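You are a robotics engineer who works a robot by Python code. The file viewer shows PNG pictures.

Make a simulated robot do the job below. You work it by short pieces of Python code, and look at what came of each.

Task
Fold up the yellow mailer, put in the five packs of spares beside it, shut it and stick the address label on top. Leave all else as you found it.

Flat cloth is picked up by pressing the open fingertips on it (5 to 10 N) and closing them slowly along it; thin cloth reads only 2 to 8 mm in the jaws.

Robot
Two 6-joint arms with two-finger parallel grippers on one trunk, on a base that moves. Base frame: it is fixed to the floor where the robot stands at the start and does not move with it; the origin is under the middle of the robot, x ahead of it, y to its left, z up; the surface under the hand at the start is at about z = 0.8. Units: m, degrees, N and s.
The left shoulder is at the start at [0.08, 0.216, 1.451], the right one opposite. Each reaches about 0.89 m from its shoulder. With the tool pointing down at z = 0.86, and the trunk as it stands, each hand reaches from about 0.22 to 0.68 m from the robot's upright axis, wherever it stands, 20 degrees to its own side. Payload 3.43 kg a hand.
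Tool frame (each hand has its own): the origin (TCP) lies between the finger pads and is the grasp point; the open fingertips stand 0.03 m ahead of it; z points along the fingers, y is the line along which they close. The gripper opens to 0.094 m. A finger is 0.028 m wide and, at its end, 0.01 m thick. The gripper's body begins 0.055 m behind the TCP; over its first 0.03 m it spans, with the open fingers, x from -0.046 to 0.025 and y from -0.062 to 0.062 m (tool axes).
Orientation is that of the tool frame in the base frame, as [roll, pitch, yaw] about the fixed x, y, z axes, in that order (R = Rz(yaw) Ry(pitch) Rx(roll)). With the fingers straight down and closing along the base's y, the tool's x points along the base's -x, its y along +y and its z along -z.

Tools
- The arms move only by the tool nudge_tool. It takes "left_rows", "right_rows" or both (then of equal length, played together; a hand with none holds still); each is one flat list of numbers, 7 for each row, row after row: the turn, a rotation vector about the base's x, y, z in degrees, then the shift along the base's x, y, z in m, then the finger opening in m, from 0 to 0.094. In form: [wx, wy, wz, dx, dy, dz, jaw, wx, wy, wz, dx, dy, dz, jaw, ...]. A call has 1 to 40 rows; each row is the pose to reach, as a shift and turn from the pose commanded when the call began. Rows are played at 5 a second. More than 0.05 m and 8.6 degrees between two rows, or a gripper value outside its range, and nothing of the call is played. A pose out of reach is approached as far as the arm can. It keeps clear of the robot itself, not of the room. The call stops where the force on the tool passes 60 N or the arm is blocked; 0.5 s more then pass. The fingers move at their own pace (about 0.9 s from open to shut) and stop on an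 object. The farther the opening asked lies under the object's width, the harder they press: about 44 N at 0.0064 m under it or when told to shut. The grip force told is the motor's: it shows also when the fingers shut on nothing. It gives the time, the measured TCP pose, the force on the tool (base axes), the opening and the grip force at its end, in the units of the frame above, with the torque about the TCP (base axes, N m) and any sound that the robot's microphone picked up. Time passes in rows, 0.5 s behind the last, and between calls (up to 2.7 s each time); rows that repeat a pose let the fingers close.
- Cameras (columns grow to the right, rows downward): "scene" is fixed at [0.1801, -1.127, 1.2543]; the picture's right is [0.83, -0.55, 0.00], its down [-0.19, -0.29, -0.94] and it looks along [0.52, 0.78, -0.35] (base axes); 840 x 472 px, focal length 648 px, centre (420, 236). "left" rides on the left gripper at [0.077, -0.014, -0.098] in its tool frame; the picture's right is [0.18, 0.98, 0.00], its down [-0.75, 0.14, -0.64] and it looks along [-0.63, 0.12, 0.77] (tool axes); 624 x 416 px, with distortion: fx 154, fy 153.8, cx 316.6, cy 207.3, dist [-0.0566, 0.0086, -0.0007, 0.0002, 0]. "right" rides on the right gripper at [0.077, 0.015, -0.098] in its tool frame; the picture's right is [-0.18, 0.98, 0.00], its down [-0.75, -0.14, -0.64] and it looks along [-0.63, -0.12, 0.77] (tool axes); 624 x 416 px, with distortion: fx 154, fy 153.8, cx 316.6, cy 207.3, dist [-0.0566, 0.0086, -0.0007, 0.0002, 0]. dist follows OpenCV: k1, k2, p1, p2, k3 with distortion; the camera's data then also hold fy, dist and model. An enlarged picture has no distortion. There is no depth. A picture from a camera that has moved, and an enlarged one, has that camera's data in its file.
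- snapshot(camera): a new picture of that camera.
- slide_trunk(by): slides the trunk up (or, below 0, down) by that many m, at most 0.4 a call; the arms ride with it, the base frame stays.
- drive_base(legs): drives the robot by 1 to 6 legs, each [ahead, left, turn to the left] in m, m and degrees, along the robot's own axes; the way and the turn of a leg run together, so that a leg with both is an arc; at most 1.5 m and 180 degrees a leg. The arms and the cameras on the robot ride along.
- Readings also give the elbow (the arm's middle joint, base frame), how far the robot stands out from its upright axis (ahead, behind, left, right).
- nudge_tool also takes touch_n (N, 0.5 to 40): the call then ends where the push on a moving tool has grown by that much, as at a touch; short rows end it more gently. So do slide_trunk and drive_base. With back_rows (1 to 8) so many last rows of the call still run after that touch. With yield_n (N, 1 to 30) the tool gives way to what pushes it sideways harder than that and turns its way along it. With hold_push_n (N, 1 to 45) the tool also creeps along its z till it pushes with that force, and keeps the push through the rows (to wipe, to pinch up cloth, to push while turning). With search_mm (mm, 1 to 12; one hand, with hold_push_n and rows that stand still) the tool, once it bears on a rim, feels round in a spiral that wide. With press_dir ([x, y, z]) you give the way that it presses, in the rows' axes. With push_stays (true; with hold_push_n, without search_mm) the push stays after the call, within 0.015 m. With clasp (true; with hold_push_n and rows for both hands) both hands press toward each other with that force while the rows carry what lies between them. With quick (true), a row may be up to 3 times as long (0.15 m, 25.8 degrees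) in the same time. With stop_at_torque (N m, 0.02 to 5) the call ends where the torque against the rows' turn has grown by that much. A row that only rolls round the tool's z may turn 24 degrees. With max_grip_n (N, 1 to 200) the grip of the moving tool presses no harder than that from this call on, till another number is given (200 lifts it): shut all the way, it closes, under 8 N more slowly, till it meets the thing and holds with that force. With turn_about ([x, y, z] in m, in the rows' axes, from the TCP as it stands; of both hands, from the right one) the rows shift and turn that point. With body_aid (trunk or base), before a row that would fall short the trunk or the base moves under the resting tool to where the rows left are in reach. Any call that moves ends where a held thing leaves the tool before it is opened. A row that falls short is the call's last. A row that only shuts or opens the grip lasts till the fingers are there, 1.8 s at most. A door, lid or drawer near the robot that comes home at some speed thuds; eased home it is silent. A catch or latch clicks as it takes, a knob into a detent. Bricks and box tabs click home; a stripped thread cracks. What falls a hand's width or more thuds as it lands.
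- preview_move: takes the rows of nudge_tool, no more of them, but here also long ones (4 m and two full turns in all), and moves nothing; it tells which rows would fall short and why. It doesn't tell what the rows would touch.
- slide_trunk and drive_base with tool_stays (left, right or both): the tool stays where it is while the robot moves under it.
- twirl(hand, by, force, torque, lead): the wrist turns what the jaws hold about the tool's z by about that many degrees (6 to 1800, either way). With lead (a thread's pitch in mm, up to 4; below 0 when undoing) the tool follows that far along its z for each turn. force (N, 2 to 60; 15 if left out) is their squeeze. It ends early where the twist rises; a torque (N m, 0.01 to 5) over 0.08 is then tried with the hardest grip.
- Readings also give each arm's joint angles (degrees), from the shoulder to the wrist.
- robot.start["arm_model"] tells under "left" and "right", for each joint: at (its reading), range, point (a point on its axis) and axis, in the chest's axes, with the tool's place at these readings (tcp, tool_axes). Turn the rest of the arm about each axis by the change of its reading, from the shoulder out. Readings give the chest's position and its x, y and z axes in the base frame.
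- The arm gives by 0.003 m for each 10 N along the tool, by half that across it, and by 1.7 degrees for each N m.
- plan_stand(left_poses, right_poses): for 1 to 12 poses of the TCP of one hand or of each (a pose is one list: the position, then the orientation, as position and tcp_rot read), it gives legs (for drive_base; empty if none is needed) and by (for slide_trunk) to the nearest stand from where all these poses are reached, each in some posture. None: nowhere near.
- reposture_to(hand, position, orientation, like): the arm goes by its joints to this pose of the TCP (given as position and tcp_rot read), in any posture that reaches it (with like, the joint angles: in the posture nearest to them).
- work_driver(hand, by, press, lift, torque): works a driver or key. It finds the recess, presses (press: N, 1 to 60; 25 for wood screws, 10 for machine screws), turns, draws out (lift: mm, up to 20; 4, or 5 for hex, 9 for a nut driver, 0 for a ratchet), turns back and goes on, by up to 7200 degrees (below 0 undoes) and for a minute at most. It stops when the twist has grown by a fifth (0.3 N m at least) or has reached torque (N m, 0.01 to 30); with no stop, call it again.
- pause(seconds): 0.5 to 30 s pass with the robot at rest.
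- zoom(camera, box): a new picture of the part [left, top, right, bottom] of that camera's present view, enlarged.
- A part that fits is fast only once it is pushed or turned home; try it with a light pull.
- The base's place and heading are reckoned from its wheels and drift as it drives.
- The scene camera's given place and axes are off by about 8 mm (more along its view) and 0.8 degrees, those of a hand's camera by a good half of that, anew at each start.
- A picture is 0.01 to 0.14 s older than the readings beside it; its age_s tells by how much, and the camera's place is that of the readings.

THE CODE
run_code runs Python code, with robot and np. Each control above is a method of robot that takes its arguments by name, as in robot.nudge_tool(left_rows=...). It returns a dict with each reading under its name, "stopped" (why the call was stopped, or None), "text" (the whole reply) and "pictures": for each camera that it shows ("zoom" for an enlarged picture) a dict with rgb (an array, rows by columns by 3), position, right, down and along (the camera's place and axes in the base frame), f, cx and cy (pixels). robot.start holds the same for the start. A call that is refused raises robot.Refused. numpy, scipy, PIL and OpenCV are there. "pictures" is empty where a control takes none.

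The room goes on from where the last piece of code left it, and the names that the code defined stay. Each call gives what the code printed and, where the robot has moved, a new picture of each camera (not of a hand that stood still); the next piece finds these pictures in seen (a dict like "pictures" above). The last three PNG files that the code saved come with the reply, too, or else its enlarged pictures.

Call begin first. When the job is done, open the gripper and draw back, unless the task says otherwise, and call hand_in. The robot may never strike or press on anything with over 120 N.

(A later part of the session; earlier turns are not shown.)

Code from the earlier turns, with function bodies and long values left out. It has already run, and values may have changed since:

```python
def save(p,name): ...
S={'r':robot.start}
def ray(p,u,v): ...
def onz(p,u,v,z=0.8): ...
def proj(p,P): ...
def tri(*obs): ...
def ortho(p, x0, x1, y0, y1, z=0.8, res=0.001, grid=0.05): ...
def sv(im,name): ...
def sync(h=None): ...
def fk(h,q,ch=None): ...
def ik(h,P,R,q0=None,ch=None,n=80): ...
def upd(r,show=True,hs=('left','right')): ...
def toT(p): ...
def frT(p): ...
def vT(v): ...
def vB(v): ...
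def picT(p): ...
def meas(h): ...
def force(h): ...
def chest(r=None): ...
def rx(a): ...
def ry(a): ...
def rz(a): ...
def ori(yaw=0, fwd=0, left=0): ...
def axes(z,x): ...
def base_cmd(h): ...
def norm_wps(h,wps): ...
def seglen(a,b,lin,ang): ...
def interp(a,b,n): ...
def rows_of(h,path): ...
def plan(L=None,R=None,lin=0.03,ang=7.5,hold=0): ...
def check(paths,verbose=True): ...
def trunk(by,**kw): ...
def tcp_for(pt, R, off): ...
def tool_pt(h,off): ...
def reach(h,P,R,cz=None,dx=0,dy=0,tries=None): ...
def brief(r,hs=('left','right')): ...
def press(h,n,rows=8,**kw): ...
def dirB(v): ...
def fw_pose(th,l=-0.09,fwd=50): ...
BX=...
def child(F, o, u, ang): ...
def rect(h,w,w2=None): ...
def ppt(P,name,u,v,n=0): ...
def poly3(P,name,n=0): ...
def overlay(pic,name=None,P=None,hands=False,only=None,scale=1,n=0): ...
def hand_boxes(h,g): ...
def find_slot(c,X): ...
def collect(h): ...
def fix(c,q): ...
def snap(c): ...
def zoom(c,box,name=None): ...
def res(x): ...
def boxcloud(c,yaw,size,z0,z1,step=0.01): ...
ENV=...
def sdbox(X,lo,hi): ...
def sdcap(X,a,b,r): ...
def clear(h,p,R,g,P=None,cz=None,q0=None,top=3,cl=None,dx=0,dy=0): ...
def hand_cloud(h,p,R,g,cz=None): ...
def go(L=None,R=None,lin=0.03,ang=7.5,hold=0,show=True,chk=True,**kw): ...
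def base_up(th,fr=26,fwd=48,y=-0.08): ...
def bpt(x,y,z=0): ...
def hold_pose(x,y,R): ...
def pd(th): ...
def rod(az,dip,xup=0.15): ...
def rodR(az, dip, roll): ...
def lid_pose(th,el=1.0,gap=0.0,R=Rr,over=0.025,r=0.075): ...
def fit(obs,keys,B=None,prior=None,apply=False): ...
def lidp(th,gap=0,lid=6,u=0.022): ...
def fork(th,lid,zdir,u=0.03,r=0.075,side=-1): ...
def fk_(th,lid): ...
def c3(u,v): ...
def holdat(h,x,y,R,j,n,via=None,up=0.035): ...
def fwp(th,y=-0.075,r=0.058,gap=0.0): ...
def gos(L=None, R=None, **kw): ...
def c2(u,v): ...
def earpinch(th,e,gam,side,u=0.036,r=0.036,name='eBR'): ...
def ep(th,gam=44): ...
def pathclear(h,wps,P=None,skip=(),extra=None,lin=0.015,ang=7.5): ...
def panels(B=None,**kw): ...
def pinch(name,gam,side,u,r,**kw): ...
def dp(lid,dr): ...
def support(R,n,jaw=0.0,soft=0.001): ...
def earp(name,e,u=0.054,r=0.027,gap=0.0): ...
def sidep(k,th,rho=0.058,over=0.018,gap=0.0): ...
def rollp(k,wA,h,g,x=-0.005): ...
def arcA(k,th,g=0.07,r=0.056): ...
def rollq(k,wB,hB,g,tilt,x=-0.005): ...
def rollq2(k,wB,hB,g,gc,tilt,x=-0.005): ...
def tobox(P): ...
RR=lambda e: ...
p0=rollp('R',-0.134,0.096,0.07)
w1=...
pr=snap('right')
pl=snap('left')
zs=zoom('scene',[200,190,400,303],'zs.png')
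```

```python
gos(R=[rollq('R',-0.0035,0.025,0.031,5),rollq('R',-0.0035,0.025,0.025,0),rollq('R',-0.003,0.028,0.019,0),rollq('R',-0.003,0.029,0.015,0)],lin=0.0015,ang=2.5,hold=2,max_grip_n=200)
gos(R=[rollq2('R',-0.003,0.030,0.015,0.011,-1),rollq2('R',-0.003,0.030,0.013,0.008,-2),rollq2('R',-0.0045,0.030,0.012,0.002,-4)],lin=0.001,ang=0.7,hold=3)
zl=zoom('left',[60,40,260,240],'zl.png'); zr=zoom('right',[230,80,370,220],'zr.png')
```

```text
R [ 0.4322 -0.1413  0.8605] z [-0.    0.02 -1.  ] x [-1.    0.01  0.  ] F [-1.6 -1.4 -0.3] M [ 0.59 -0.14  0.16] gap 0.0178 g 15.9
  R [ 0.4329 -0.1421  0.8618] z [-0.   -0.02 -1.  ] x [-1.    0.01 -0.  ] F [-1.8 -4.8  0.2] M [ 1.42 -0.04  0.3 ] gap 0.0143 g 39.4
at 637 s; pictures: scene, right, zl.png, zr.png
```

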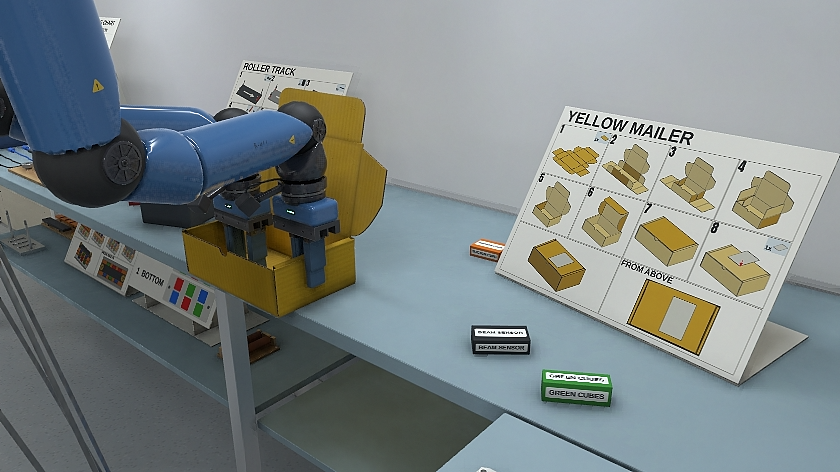

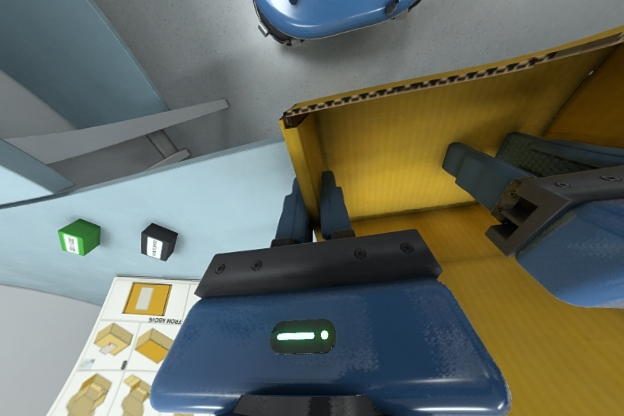

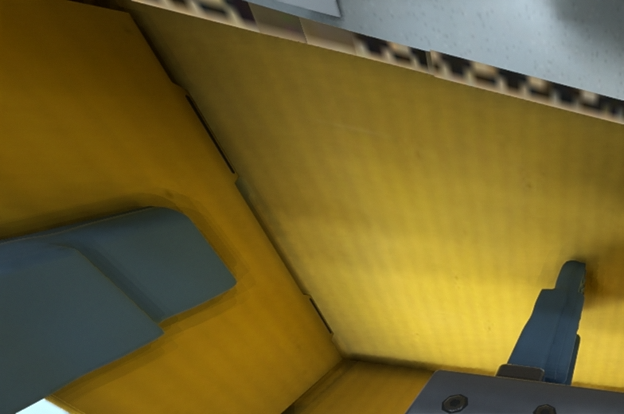

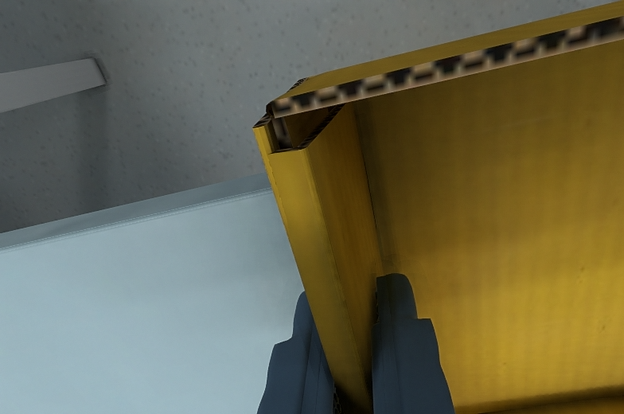

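```python
gos(R=[rollq2('R',-0.0055,0.030,0.012,0.0,-5.5),rollq2('R',-0.0065,0.030,0.012,0.0,-6.5)],lin=0.001,ang=0.5,hold=3)
zl=zoom('left',[60,40,260,240],'zl.png'); zr=zoom('right',[230,80,370,220],'zr.png')
```

```text
R [ 0.433  -0.1441  0.8623] z [ 0.   -0.08 -1.  ] x [-1.    0.01 -0.  ] F [-1.8 -4.5  2.3] M [ 1.03 -0.15  0.26] gap 0.0137 g 37.6
at 639 s; pictures: scene, right, zl.png, zr.png
```

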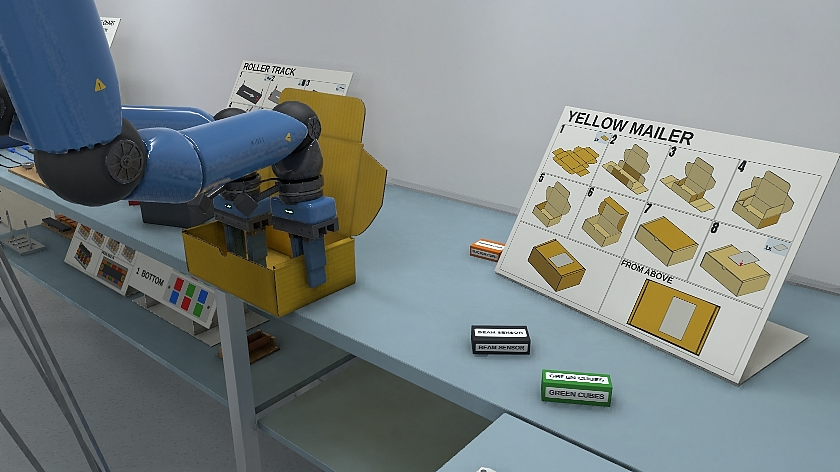

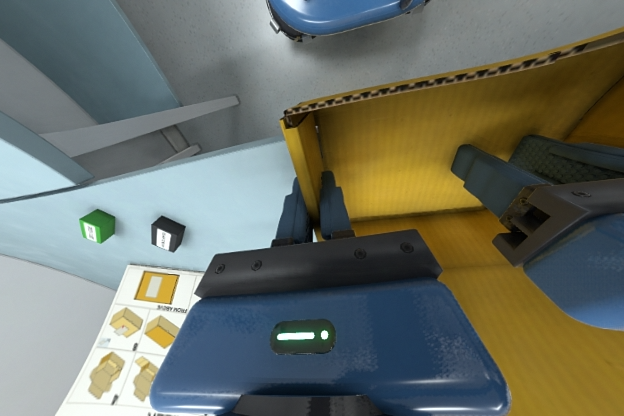

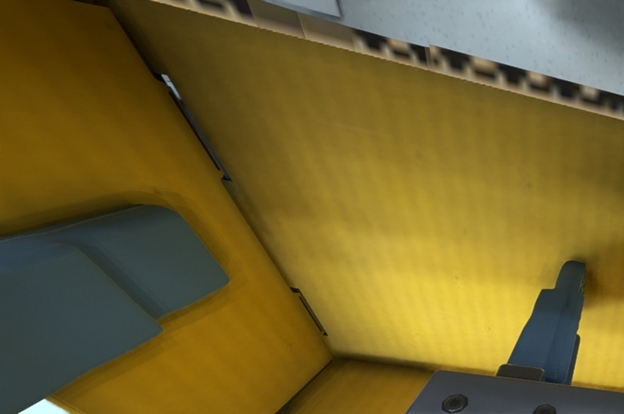

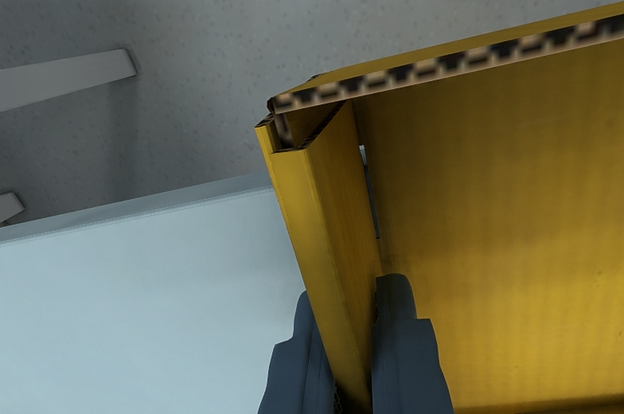

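```python
gos(R=[rollq2('R',-0.006,0.027,0.012,0.0,-6)],lin=0.001,ang=0.5,hold=1)
gos(R=[rollq2('R',-0.004,0.028,0.012,0.0,-2)],lin=0.001,ang=1,hold=1)
gos(R=[rollq2('R',-0.003,0.029,0.012,0.012,0),rollq2('R',-0.003,0.029,0.012,0.016,0),rollq2('R',-0.003,0.029,0.012,0.020,0),rollq2('R',-0.003,0.029,0.012,0.026,0)],lin=0.001,ang=1,hold=3)
zl=zoom('left',[60,40,260,240],'zl.png'); zr=zoom('right',[230,80,370,220],'zr.png')
```

```text
R [ 0.433  -0.1441  0.8623] z [ 0.   -0.08 -1.  ] x [-1.    0.01 -0.  ] F [-1.9 -5.4  7.8] M [ 1.07 -0.71  0.15] gap 0.0138 g 38.1
  R [ 0.4331 -0.144   0.8625] z [ 0.   -0.03 -1.  ] x [-1.    0.01 -0.  ] F [-1.5 -5.2  4.3] M [ 0.33 -0.08  0.14] gap 0.0128 g 33.4
  R [ 0.433  -0.1436  0.8621] z [ 0.  0. -1.] x [-1.    0.01 -0.  ] F [-0.3  0.1  0.3] M [ 0.02 -0.03  0.02] gap 0.0258 g 0.1
at 644 s; pictures: scene, right, zl.png, zr.png
```

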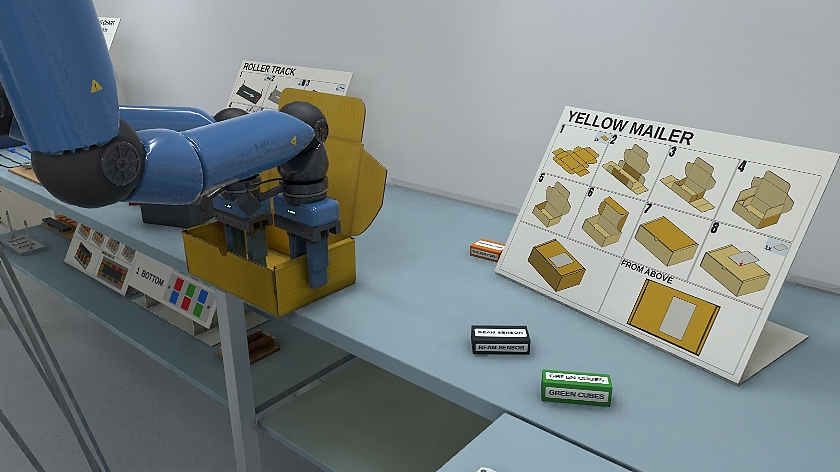

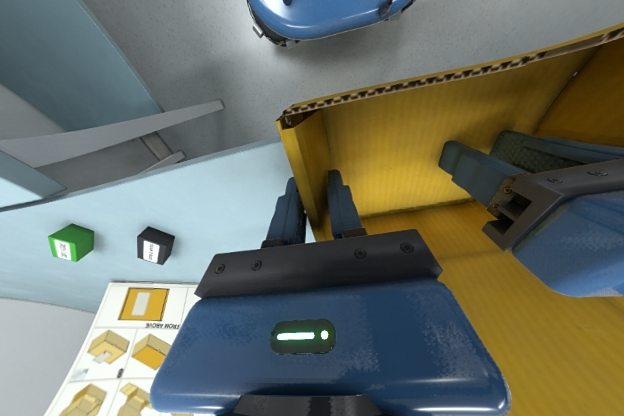

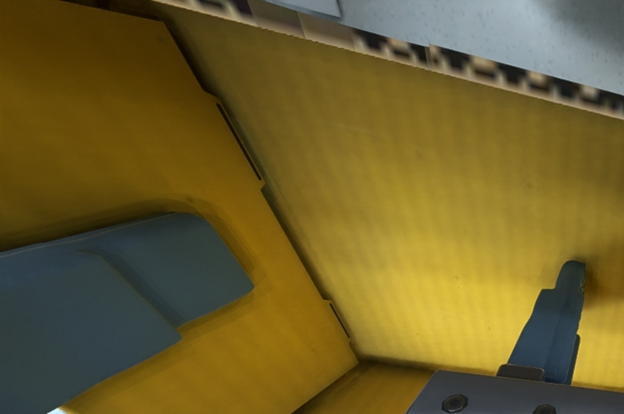

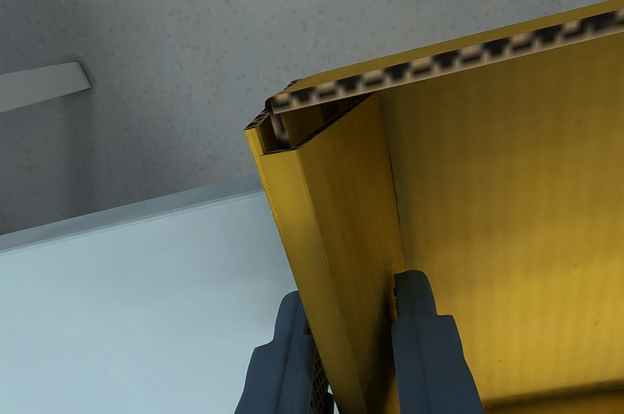

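```python
gos(R=[rollq('R',-0.003,0.033,0.019,0),rollq2('R',-0.003,0.033,0.015,0.011,-1),rollq2('R',-0.003,0.033,0.013,0.008,-2),rollq2('R',-0.0045,0.033,0.012,0.002,-4),rollq2('R',-0.0065,0.033,0.012,0.0,-6.5)],lin=0.001,ang=0.7,hold=3,max_grip_n=200)
zl=zoom('left',[60,40,260,240],'zl0.png')
gos(R=[rollq2('R',-0.0065,0.033,0.012,0.0,-6.5)],hold=4,max_grip_n=12)
gos(R=[rollq2('R',-0.0065,0.020,0.012,0.0,-6.5)],lin=0.001,hold=2,touch_n=30)
zl=zoom('left',[60,40,260,240],'zl.png'); zr=zoom('right',[230,80,370,220],'zr.png')
```

```text
R [ 0.4343 -0.1439  0.8665] z [ 0.   -0.08 -1.  ] x [-1.    0.01 -0.  ] F [-1.1 -5.4  2.8] M [ 1.   -0.2   0.28] gap 0.0138 g 42.9
  R [ 0.4342 -0.1437  0.8663] z [ 0.  -0.1 -1. ] x [-1.    0.01 -0.  ] F [-0.5 -3.3  2.5] M [0.45 0.13 0.1 ] gap 0.0142 g 14.1
  R [ 0.4343 -0.1443  0.8579] z [ 0.01 -0.1  -1.  ] x [-1.    0.01 -0.01] F [-2.6 -4.8 14.5] M [ 0.45 -0.02  0.1 ] gap 0.0156 g 12.2
   heard: click, click
at 653 s; pictures: scene, right, zl0.png, zl.png, zr.png
```

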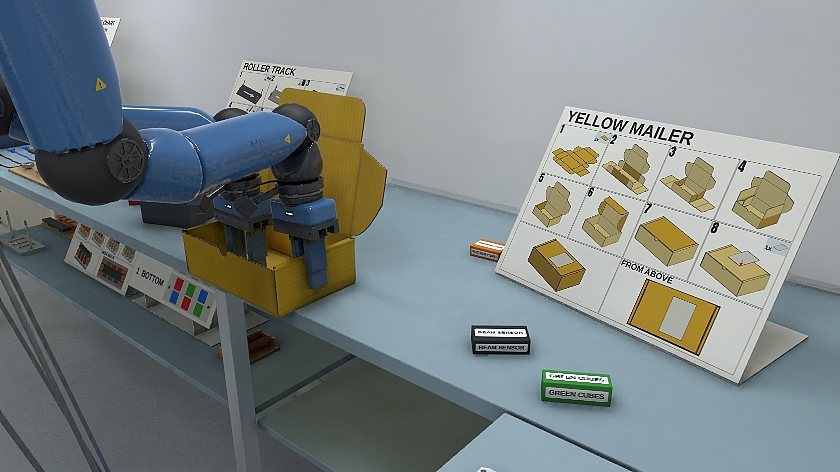

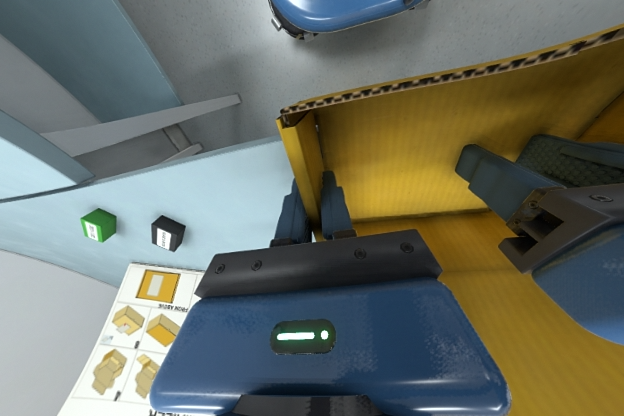

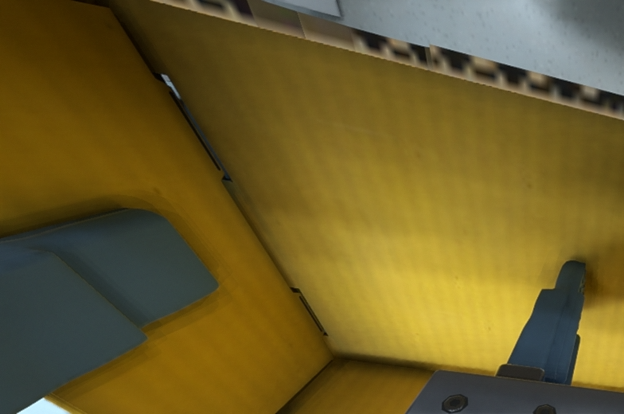

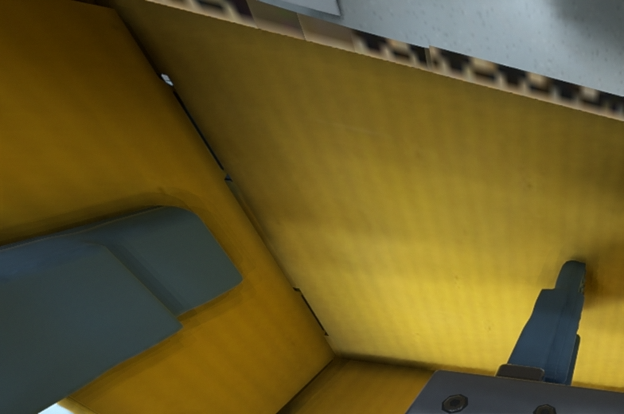

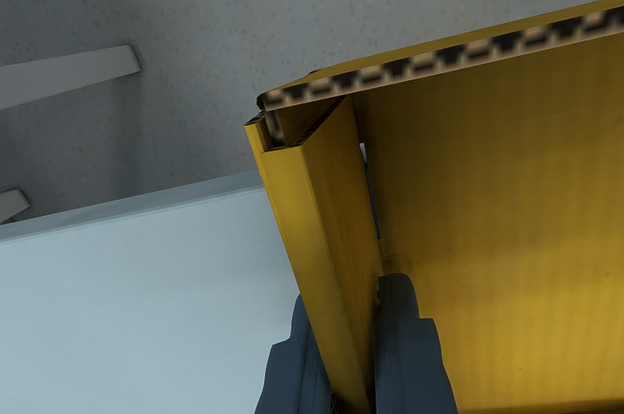

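```python
gos(R=[rollq2('R',-0.0055,0.021,0.012,0.016,-5),rollq2('R',-0.004,0.022,0.012,0.022,-2),rollq2('R',-0.003,0.023,0.012,0.03,0)],lin=0.001,ang=1,hold=3)
zl=zoom('left',[60,40,260,240],'zl.png'); zr=zoom('right',[230,80,370,220],'zr.png')
```

```text
R [ 0.4325 -0.142   0.8557] z [-0. -0. -1.] x [-1.    0.01 -0.  ] F [ 0.1 -0.9 -0.1] M [-0.    0.02 -0.03] gap 0.0301 g 0.1
at 656 s; pictures: scene, right, zl.png, zr.png
```

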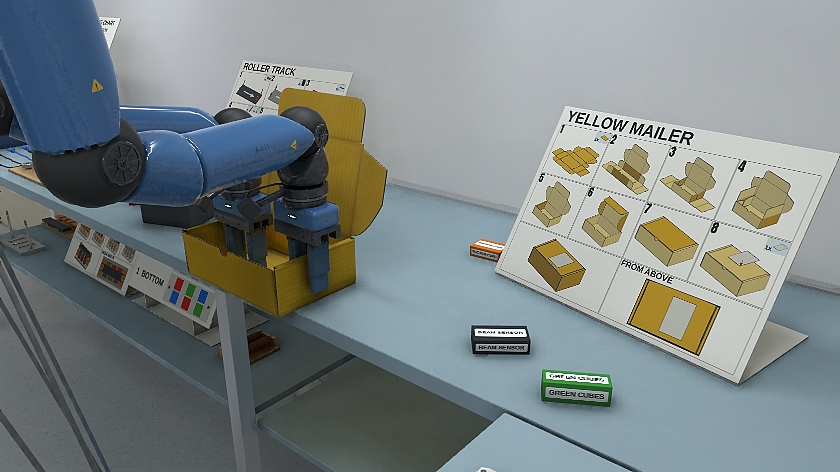

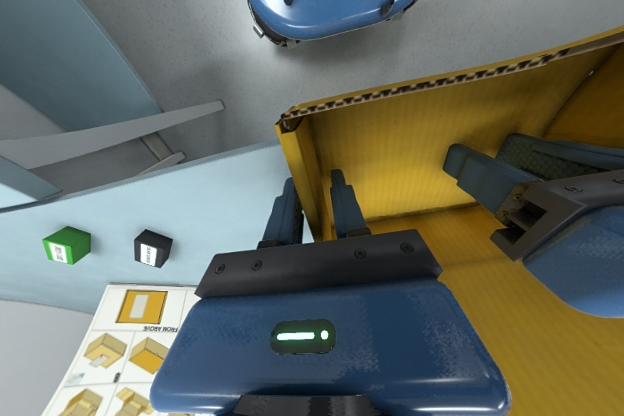

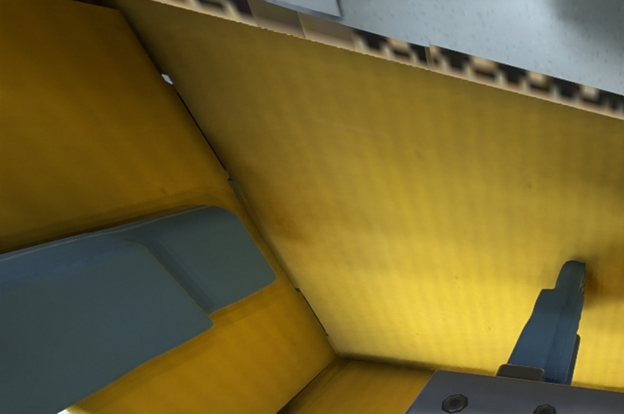

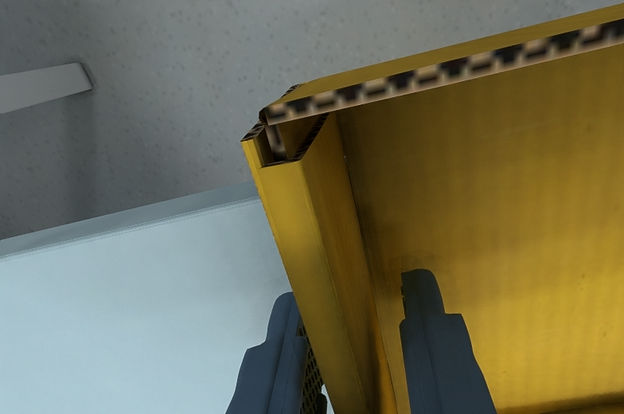

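```python
BX.update(oR=88,s1R=90,s2R=90,eFR=90,eBR=90,front=90)
pl_,Rl_=meas('left')
go(L=[(pl_+[0,0,0.004],None),(pl_+[0,0,0.03],None)],lin=0.012,show=False)
go(L=[(pl_+[0,0,0.11],None),(np.array([0.40,0.16,1.0]),ori(-10,20,-12),0.045)],lin=0.03)
S['keep_right']=False; sync('right')
g0=rollp('R',0.002+0.015,0.056,0.03)
go(R=[g0],lin=0.01,hold=1,show=False)
go(R=[(g0[0],g0[1],0.0)],hold=6,max_grip_n=12)
```

```text
  L [0.3996 0.1607 1.0015] z [ 0.34 -0.2  -0.92] x [-0.92  0.1  -0.37] F [ 0.2 -0.5  0.3] M [0.   0.01 0.02] gap 0.0452 g 0.1
  R [ 0.4341 -0.1434  0.8885] z [ 0.  0. -1.] x [-1.    0.01 -0.  ] F [-0.2 -0.2 -1.1] M [-0.02 -0.02  0.07] gap 0.0088 g 24.7
at 664 s; pictures: scene, right, left
```

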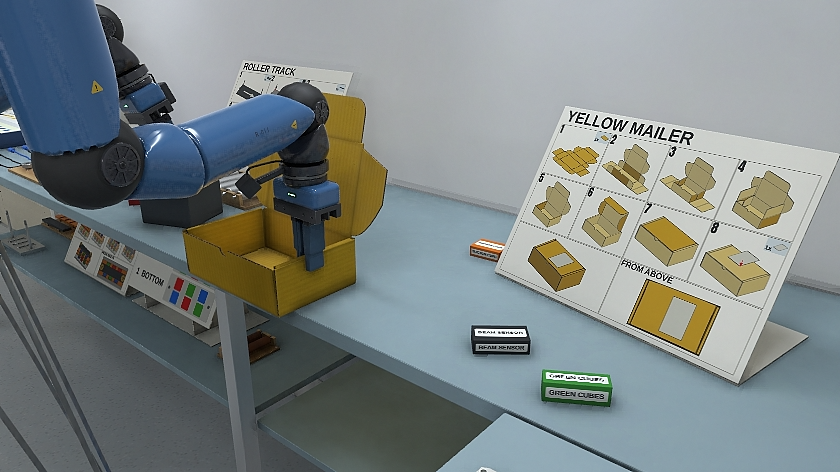

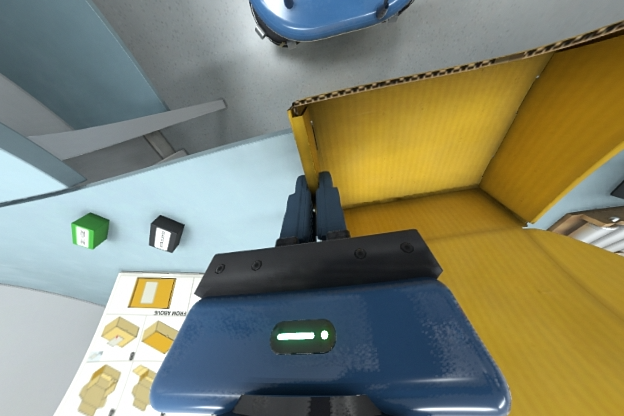

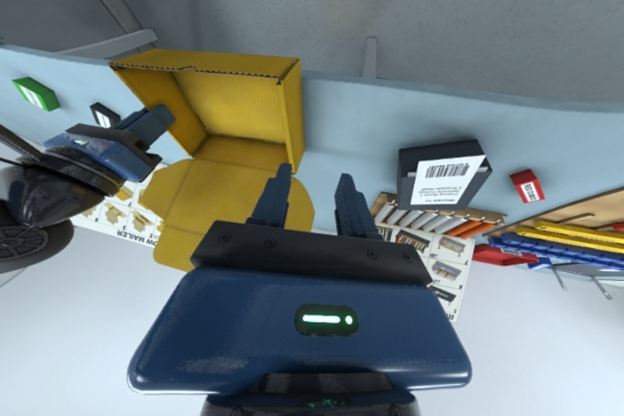

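```python
S['keep_right']=True
p,R=meas('right'); sync('right')
go(R=[(p+[0.045,-0.025,0.0003],R,0.0)],lin=0.005,hold=1)
go(R=[(None,None,0.03)],hold=4,show=False)
S['keep_right']=False
go(R=[(p+[0.045,-0.025,0.06],R,0.03),(np.array([0.47,-0.36,0.98]),ori(0,8),0.07)],lin=0.03,hold=1)
BX['c']=BX['c']+[0.045,-0.025,0]
pr=snap('right'); pl=snap('left'); zs=zoom('scene',[160,150,500,341])
overlay(pr,'pr_o.png',scale=2); overlay(pl,'pl_o.png',scale=2); overlay(zs,'zs_o.png')
```

```text
R [ 0.4789 -0.1684  0.888 ] z [ 0.  0. -1.] x [-1.    0.01 -0.  ] F [ 0.3 -0.6  0.8] M [-0.05  0.02  0.03] gap 0.0087 g 24.0
  R [ 0.4684 -0.3595  0.9797] z [ 0.14  0.   -0.99] x [-0.99  0.01 -0.14] F [-0.1  0.4 -1. ] M [-0.02 -0.02  0.02] gap 0.0695 g 0.0
at 671 s; pictures: scene, right, pr_o.png, pl_o.png, zs_o.png
```

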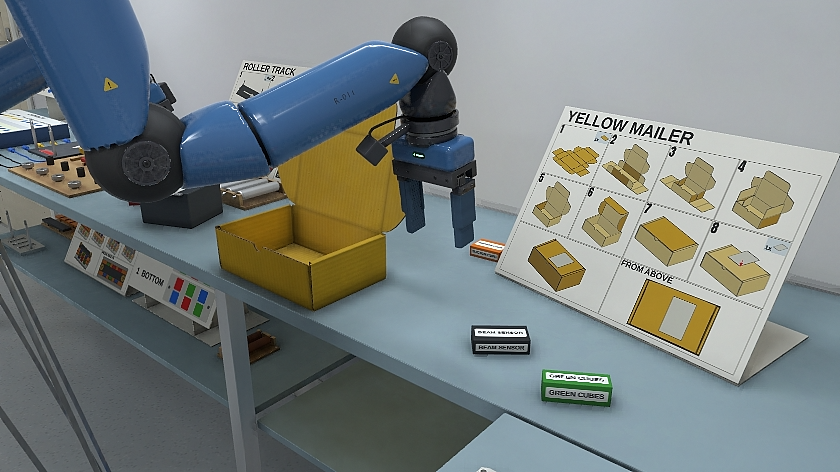

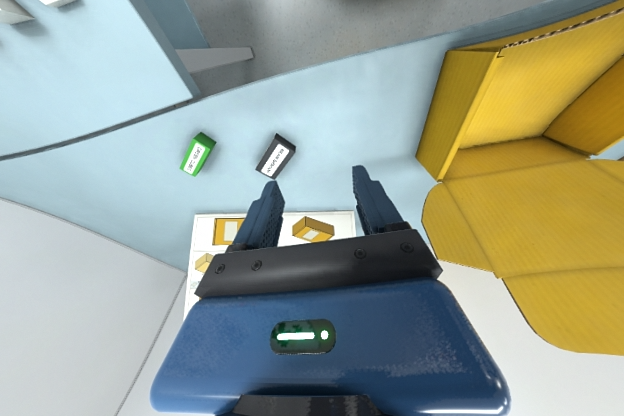

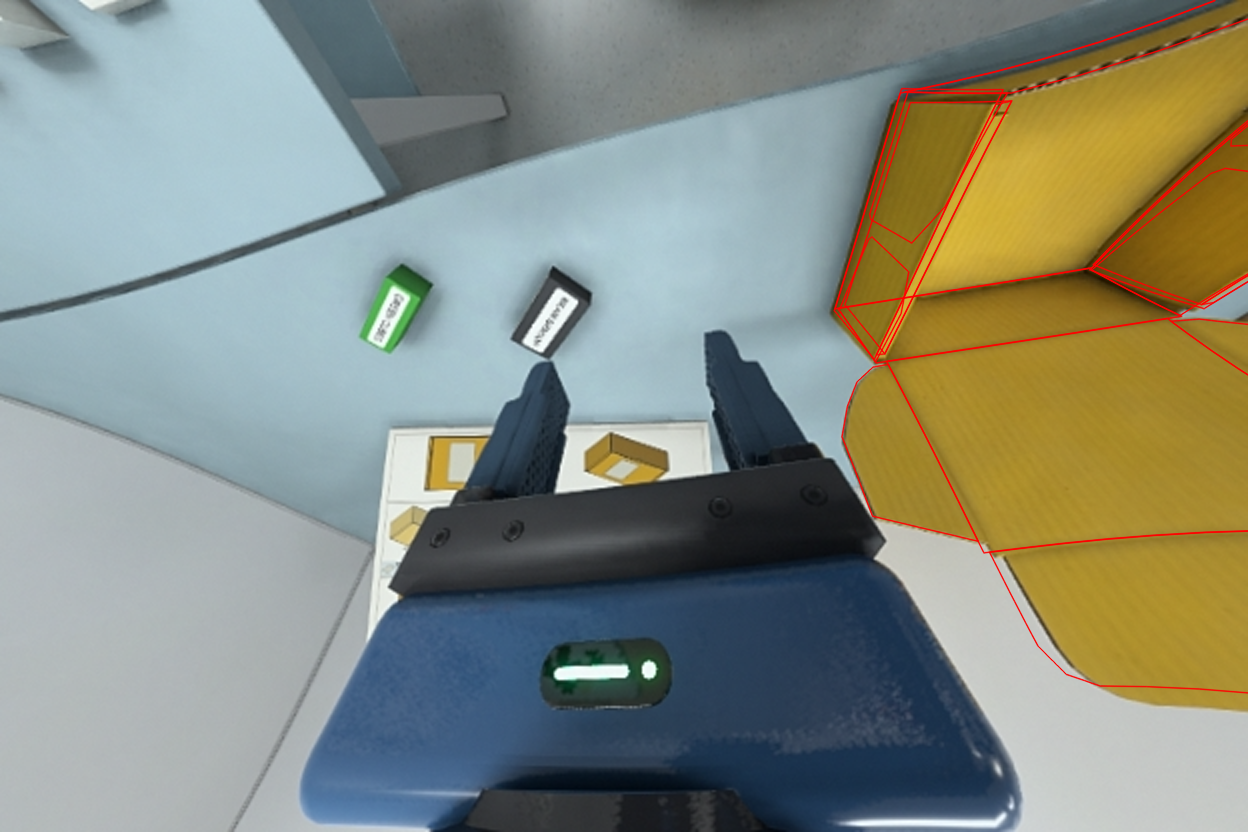

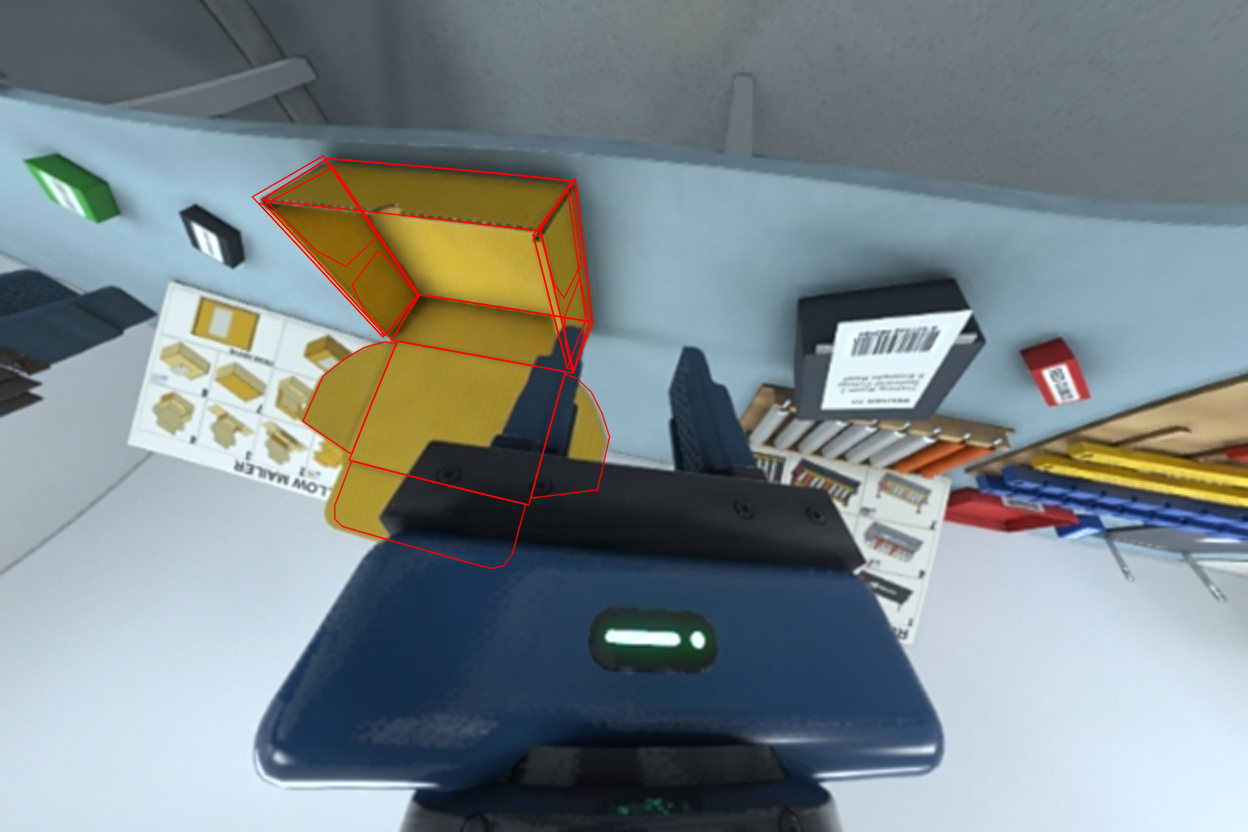

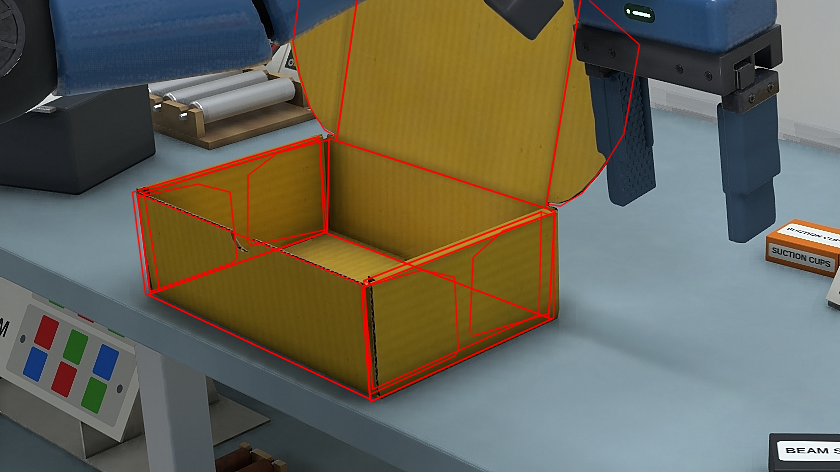

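```python
zr=zoom('right',[170,110,320,210],'zr.png'); zs=zoom('scene',[455,310,633,410],'zs.png')
```

```text
at 671 s; pictures: zr.png, zs.png
```

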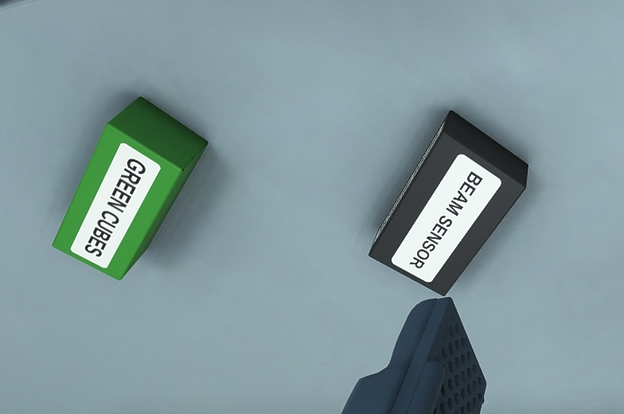

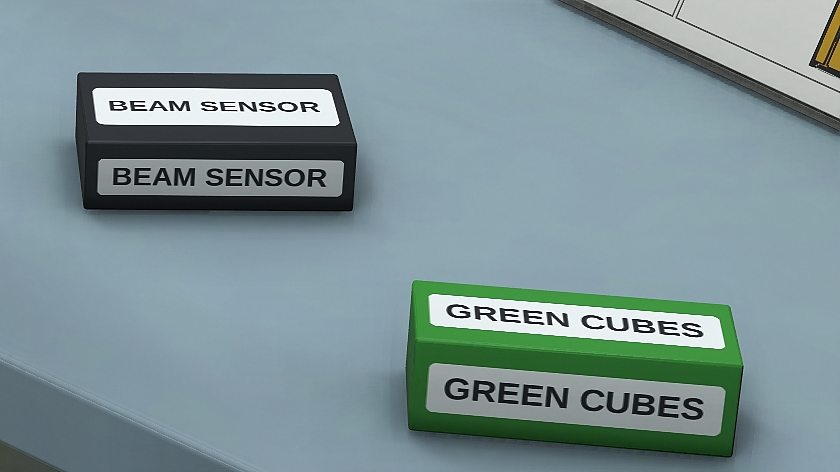

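```python
def packfit(C):
    C=np.array(C); c=C.mean(0); e1=((C[3]-C[0])+(C[2]-C[1]))/2; e2=((C[1]-C[0])+(C[2]-C[3]))/2
    y1=np.degrees(np.arctan2(e1[1],e1[0])); y2=np.degrees(np.arctan2(e2[1],e2[0]))
    print('c',np.round(c,4),'len',round(np.linalg.norm(e1[:2]),4),'wid',round(np.linalg.norm(e2[:2]),4),'yaw',round(y1,1),round(y2-90,1)); return c,y1
def T3(*o):
    r=tri(*o); return r[0] if isinstance(r,tuple) else r
Cb=[T3((zr,*a),(zs,*b)) for a,b in zip([(443,130),(526,187),(444,296),(369,255)],[(86,141),(78,73),(337,75),(356,142)])]
Cg=[T3((zr,*a),(zs,*b)) for a,b in zip([(107,123),(183,171),(120,280),(52,245)],[(415,339),(413,281),(730,306),(742,365)])]
print(np.round(Cb,4)); cb,yb=packfit(Cb); cg,yg=packfit(Cg)
cb2,yb2=packfit([onz(zr,*a,z=0.822) for a in [(443,130),(526,187),(444,296),(369,255)]])
cg2,yg2=packfit([onz(zr,*a,z=0.828) for a in [(107,123),(183,171),(120,280),(52,245)]])
for h,x,y,R in[('right',0.03,-0.072,ori(0,8)),('right',0.03,0,ori(0,8)),('right',0.03,0.07,ori(0,8)),('right',-0.04,-0.05,ori(90)),('right',-0.04,-0.05,ori(-90)),('left',-0.04,0.05,ori(90)),('left',-0.04,0.05,ori(-90))]:
    print(h,x,y,clear(h,bpt(x,y,0.036),R,0.045,top=5))
```

```text
[[ 0.4677 -0.4224  0.8215]
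 [ 0.4988 -0.397   0.8207]
 [ 0.546  -0.4547  0.8211]
 [ 0.5154 -0.4796  0.8218]]
c [ 0.507  -0.4384  0.8213] len 0.0745 wid 0.0398 yaw -50.4 -50.9
c [ 0.4676 -0.5706  0.8269] len 0.0772 wid 0.0268 yaw -58.3 -58.8
c [ 0.5072 -0.4386  0.822 ] len 0.0753 wid 0.0397 yaw -50.2 -50.7
c [ 0.4682 -0.5709  0.828 ] len 0.0781 wid 0.0269 yaw -58.3 -58.2
right 0.03 -0.072 (np.float64(0.0), [-13, 11, 0, 73, -2, -77, 13], {'f': (3, 'base'), 'F': (4, 'iR'), 'body': (9, 'iR'), 'bbox': (13, 'lid'), 'cam': (30, 'front')})
right 0.03 0 (np.float64(0.0), [-22, 15, 0, 68, -3, -76, 23], {'f': (3, 'base'), 'bbox': (13, 'lid'), 'body': (21, 'lid'), 'F': (28, 'base'), 'cam': (30, 'front')})
right 0.03 0.07 (np.float64(0.0), [-30, 21, 0, 59, -4, -73, 31], {'f': (3, 'base'), 'F': (4, 'iL'), 'body': (10, 'oL'), 'bbox': (13, 'lid'), 'cam': (30, 'front')})
right -0.04 -0.05 (np.float64(0.0), [-18, 5, 0, 81, 0, -86, -73], {'F': (-3, 'front'), 'f': (2, 'front'), 'body': (15, 'front'), 'bbox': (38, 'front'), 'cam': (43, 'iR')})
right -0.04 -0.05 (np.float64(0.0), [-18, 5, 0, 81, 0, -86, 108], {'F': (-3, 'front'), 'f': (2, 'front'), 'body': (15, 'front'), 'bbox': (33, 'iR'), 'house': (45, 'front')})
left -0.04 0.05 (np.float64(0.0), [-30, 12, 0, 72, 0, -84, 120], {'F': (-3, 'front'), 'f': (2, 'front'), 'body': (15, 'front'), 'bbox': (34, 'iL'), 'house': (45, 'front')})
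left -0.04 0.05 (np.float64(0.0), [-30, 12, 0, 72, 0, -84, -60], {'F': (-3, 'front'), 'f': (2, 'front'), 'body': (15, 'front'), 'bbox': (38, 'front'), 'cam': (44, 'iL')})
at 671 s; pictures: none, as the robot has not moved
```

```python
def K(h): return 'L' if h=='left' else 'R'
def pickpose(c,yaw,fwd=0,clr=0.005,z0=0.8):
    R=rz(yaw)*ori(0,fwd); low=0.03*np.cos(np.radians(fwd))+0.014*abs(np.sin(np.radians(fwd)))
    p=np.array([c[0],c[1],z0+clr+low]); zz=R.apply([0,0,1]); p[:2]-=zz[:2]*0.02
    return p,R
def wt(h,t=1.5):
    r=robot.pause(seconds=t); upd(r); return np.round(vT(r[h+'_mean force']) if h+'_mean force' in r else force(h),2)
PK={}
p,R=pickpose(cg,-58.3)
print(clear('right',p,R,0.055,top=5))
go(R=[(p+[0,0,0.08],R,0.055),(p+[0,0,0.035],R,0.055)],hold=1,show=False)
f0=wt('right')
zr=zoom('right',[230,100,400,213],'zr.png')
go(R=[(p,R,0.055)],lin=0.01,hold=1,touch_n=6)
go(R=[(p,R,0.0)],hold=7,max_grip_n=15)
go(R=[(p+[0,0,0.04],R,0.0)],lin=0.01,hold=1)
print('weight',wt('right')-f0)
```

```text
(np.float64(0.0001), [42, 36, 0, 34, 0, -70, 16], {'f': (5, 'table'), 'F': (10, 'green'), 'body': (59, 'green'), 'bbox': (79, 'green'), 'house': (89, 'green')})
  L [0.3997 0.1591 1.0007] z [ 0.34 -0.2  -0.92] x [-0.92  0.1  -0.37] F [0.2 0.2 0.2] M [0.03 0.   0.02] gap 0.0452 g 0.1
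  R [ 0.467  -0.5708  0.8701] z [ 0.01 -0.   -1.  ] x [-0.53  0.85 -0.01] F [-1.3  0.4  0.2] M [-0.03  0.01  0.01] gap 0.0545 g 0.0
  R [ 0.4682 -0.5721  0.8345] z [-0.  0. -1.] x [-0.52  0.85  0.  ] F [-0.  -0.8 -0.5] M [-0.01 -0.03 -0.01] gap 0.0545 g 0.0
  R [ 0.4676 -0.569   0.8345] z [-0.  0. -1.] x [-0.53  0.85  0.  ] F [-0.2 -0.3 -0.6] M [-0.01  0.04 -0.02] gap 0.0263 g 12.1
  R [ 0.4677 -0.571   0.8748] z [ 0. -0. -1.] x [-0.52  0.85 -0.  ] F [0.2 0.2 0.1] M [0.   0.01 0.01] gap 0.0263 g 11.7
  L [0.3997 0.1591 1.0007] z [ 0.34 -0.2  -0.92] x [-0.92  0.1  -0.37] F [-0.1 -0.5  0.2] M [ 0.01 -0.    0.  ] gap 0.0452 g 0.1
  R [ 0.4677 -0.571   0.8749] z [ 0. -0. -1.] x [-0.52  0.85 -0.  ] F [ 0.3  0.1 -0.5] M [-0.04  0.    0.  ] gap 0.0263 g 12.2
weight [ 0.19  0.   -0.18]
at 683 s; pictures: scene, right, zr.png
```

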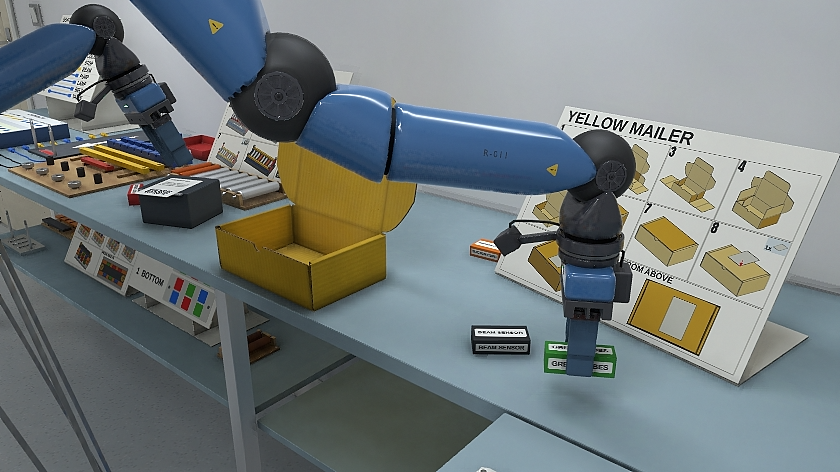

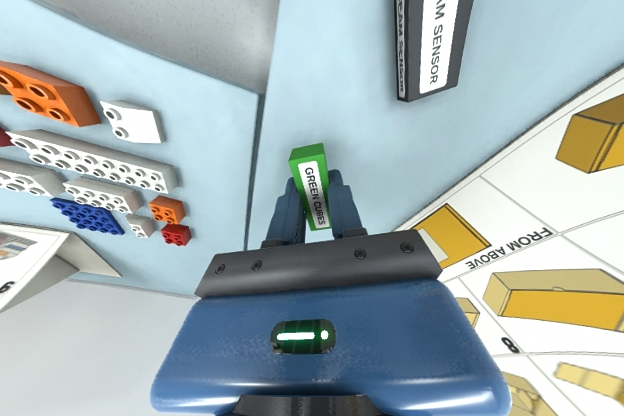

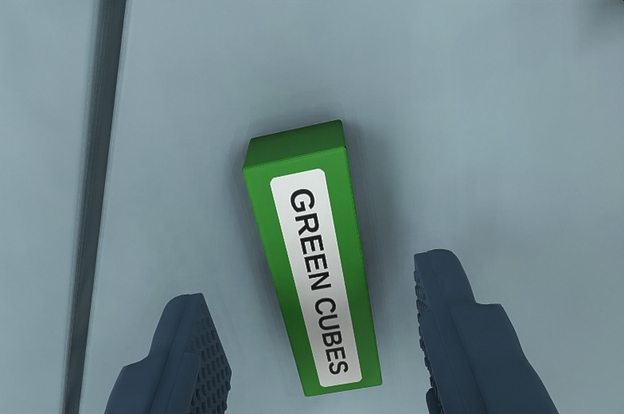

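```python
def placepose(x,y,yaw,fwd=0,clr=0.005):
    c=bpt(x,y,0); return pickpose(c,BX['yaw']+yaw,fwd,clr,z0=0.803)
def place(h,x,y,yaw,fwd,gopen,via=(),look=True):
    p,R=placepose(x,y,yaw,fwd); k=K(h)
    w=list(via)+[(p+[0,0,0.105],R,0.0),(p+[0,0,0.012],R,0.0)]
    pathclear(h,[(a,b,gopen) for a,b,_ in w]); S['keep_'+h]=True; sync(h)
    go(**{k:w[:-1]},hold=1,show=False)
    go(**{k:w[-1:]},lin=0.012,hold=1,touch_n=4)
    if S['r']['stopped']: raise RuntimeError('touched early')
    go(**{k:[(p+[0,0,-0.003],R,0.0)]},lin=0.002,touch_n=2)
    p1,_=meas(h); p1[:2]=p[:2]; p1[2]+=0.0003
    go(**{k:[(p1,R,gopen)]},hold=5)
    go(**{k:[(p1+[0,0,0.02],R,gopen)]},lin=0.008,show=False)
    go(**{k:[(p1+[0,0,0.105],R,gopen)]},lin=0.02,hold=1); S['keep_'+h]=False
ENV.pop('green',None)
p,R=meas('right')
place('right',-0.038,-0.048,-90,0,0.034,via=[(np.array([0.45,-0.53,0.945]),R,0.0)])
```

```text
path 42 ikerr 0.0002 {'F': (5, 'front', 39), 'f': (10, 'front', 37), 'body': (27, 'front', 41), 'bbox': (46, 'iR', 41), 'house': (91, 'dR', 27)}
  R [ 0.4472 -0.096   0.8516] z [-0.  0. -1.] x [0.01 1.   0.  ] F [-0.3 -1.4 -0.2] M [0.01 0.03 0.  ] gap 0.0263 g 11.9
  R [ 0.4455 -0.0978  0.838 ] z [-0.  0. -1.] x [0.01 1.   0.  ] F [-1.1  0.   0.3] M [-0.    0.03 -0.02] gap 0.0263 g 12.0
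  STOPPED stopped in row 8 (right hand): the force on the tool changed by as much as was asked; the commanded pose now l
  R [ 0.4468 -0.0996  0.8385] z [ 0. -0. -1.] x [ 0.01  1.   -0.  ] F [0.6 0.7 0.1] M [0.02 0.02 0.  ] gap 0.0342 g 0.0
  R [ 0.4481 -0.0989  0.9435] z [ 0.01 -0.   -1.  ] x [ 0.01  1.   -0.  ] F [-0.8  0.1 -0.5] M [-0.01 -0.02  0.03] gap 0.0342 g 0.0
at 698 s; pictures: scene, right
```

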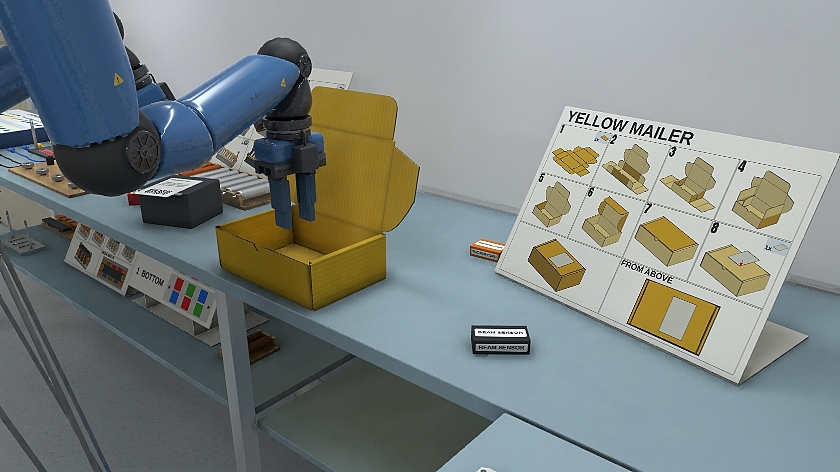

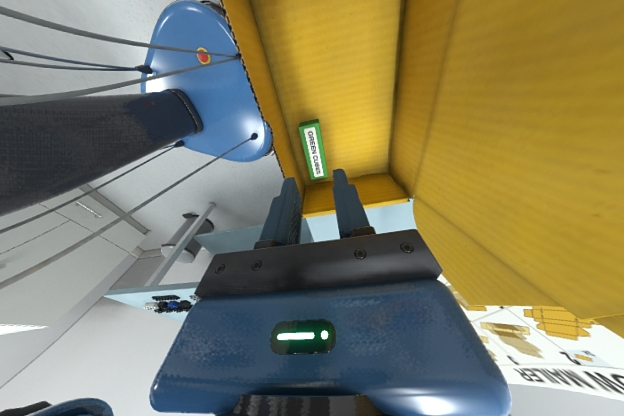

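```python
def pick(h,c,yaw,fwd,gopen,via=(),grip=15,up=0.04):
    p,R=pickpose(c,yaw,fwd); k=K(h)
    w=list(via)+[(p+[0,0,0.08],R,gopen),(p+[0,0,0.035],R,gopen),(p,R,gopen)]
    pathclear(h,w)
    go(**{k:w[:-1]},hold=1,show=False)
    go(**{k:w[-1:]},lin=0.01,hold=1,touch_n=6)
    if S['r']['stopped']: raise RuntimeError('touched early')
    go(**{k:[(p,R,0.0)]},hold=7,max_grip_n=grip,show=False)
    go(**{k:[(p+[0,0,up],R,0.0)]},lin=0.01,hold=1)
ENV.pop('black',None)
pick('right',cb,-50.4,8,0.065,via=[(np.array([0.45,-0.30,0.945]),ori(-70,3),0.065)])
zr=zoom('right',[230,100,400,250],'zr.png')
```

```text
path 30 ikerr 0 {'f': (5, 'table', 29), 'F': (30, 'table', 29), 'body': (83, 'dR', 5), 'house': (91, 'dR', 6), 'cam': (106, 'table', 29)}
  R [ 0.5053 -0.4376  0.8356] z [ 0.09 -0.11 -0.99] x [-0.64  0.76 -0.14] F [-0.8  0.9 -0.1] M [ 0.02 -0.02 -0.01] gap 0.0651 g 0.1
  R [ 0.5048 -0.4368  0.876 ] z [ 0.08 -0.11 -0.99] x [-0.63  0.77 -0.14] F [-1.  -0.3 -0.2] M [-0.02  0.02 -0.01] gap 0.0391 g 12.5
at 706 s; pictures: scene, right, zr.png
```

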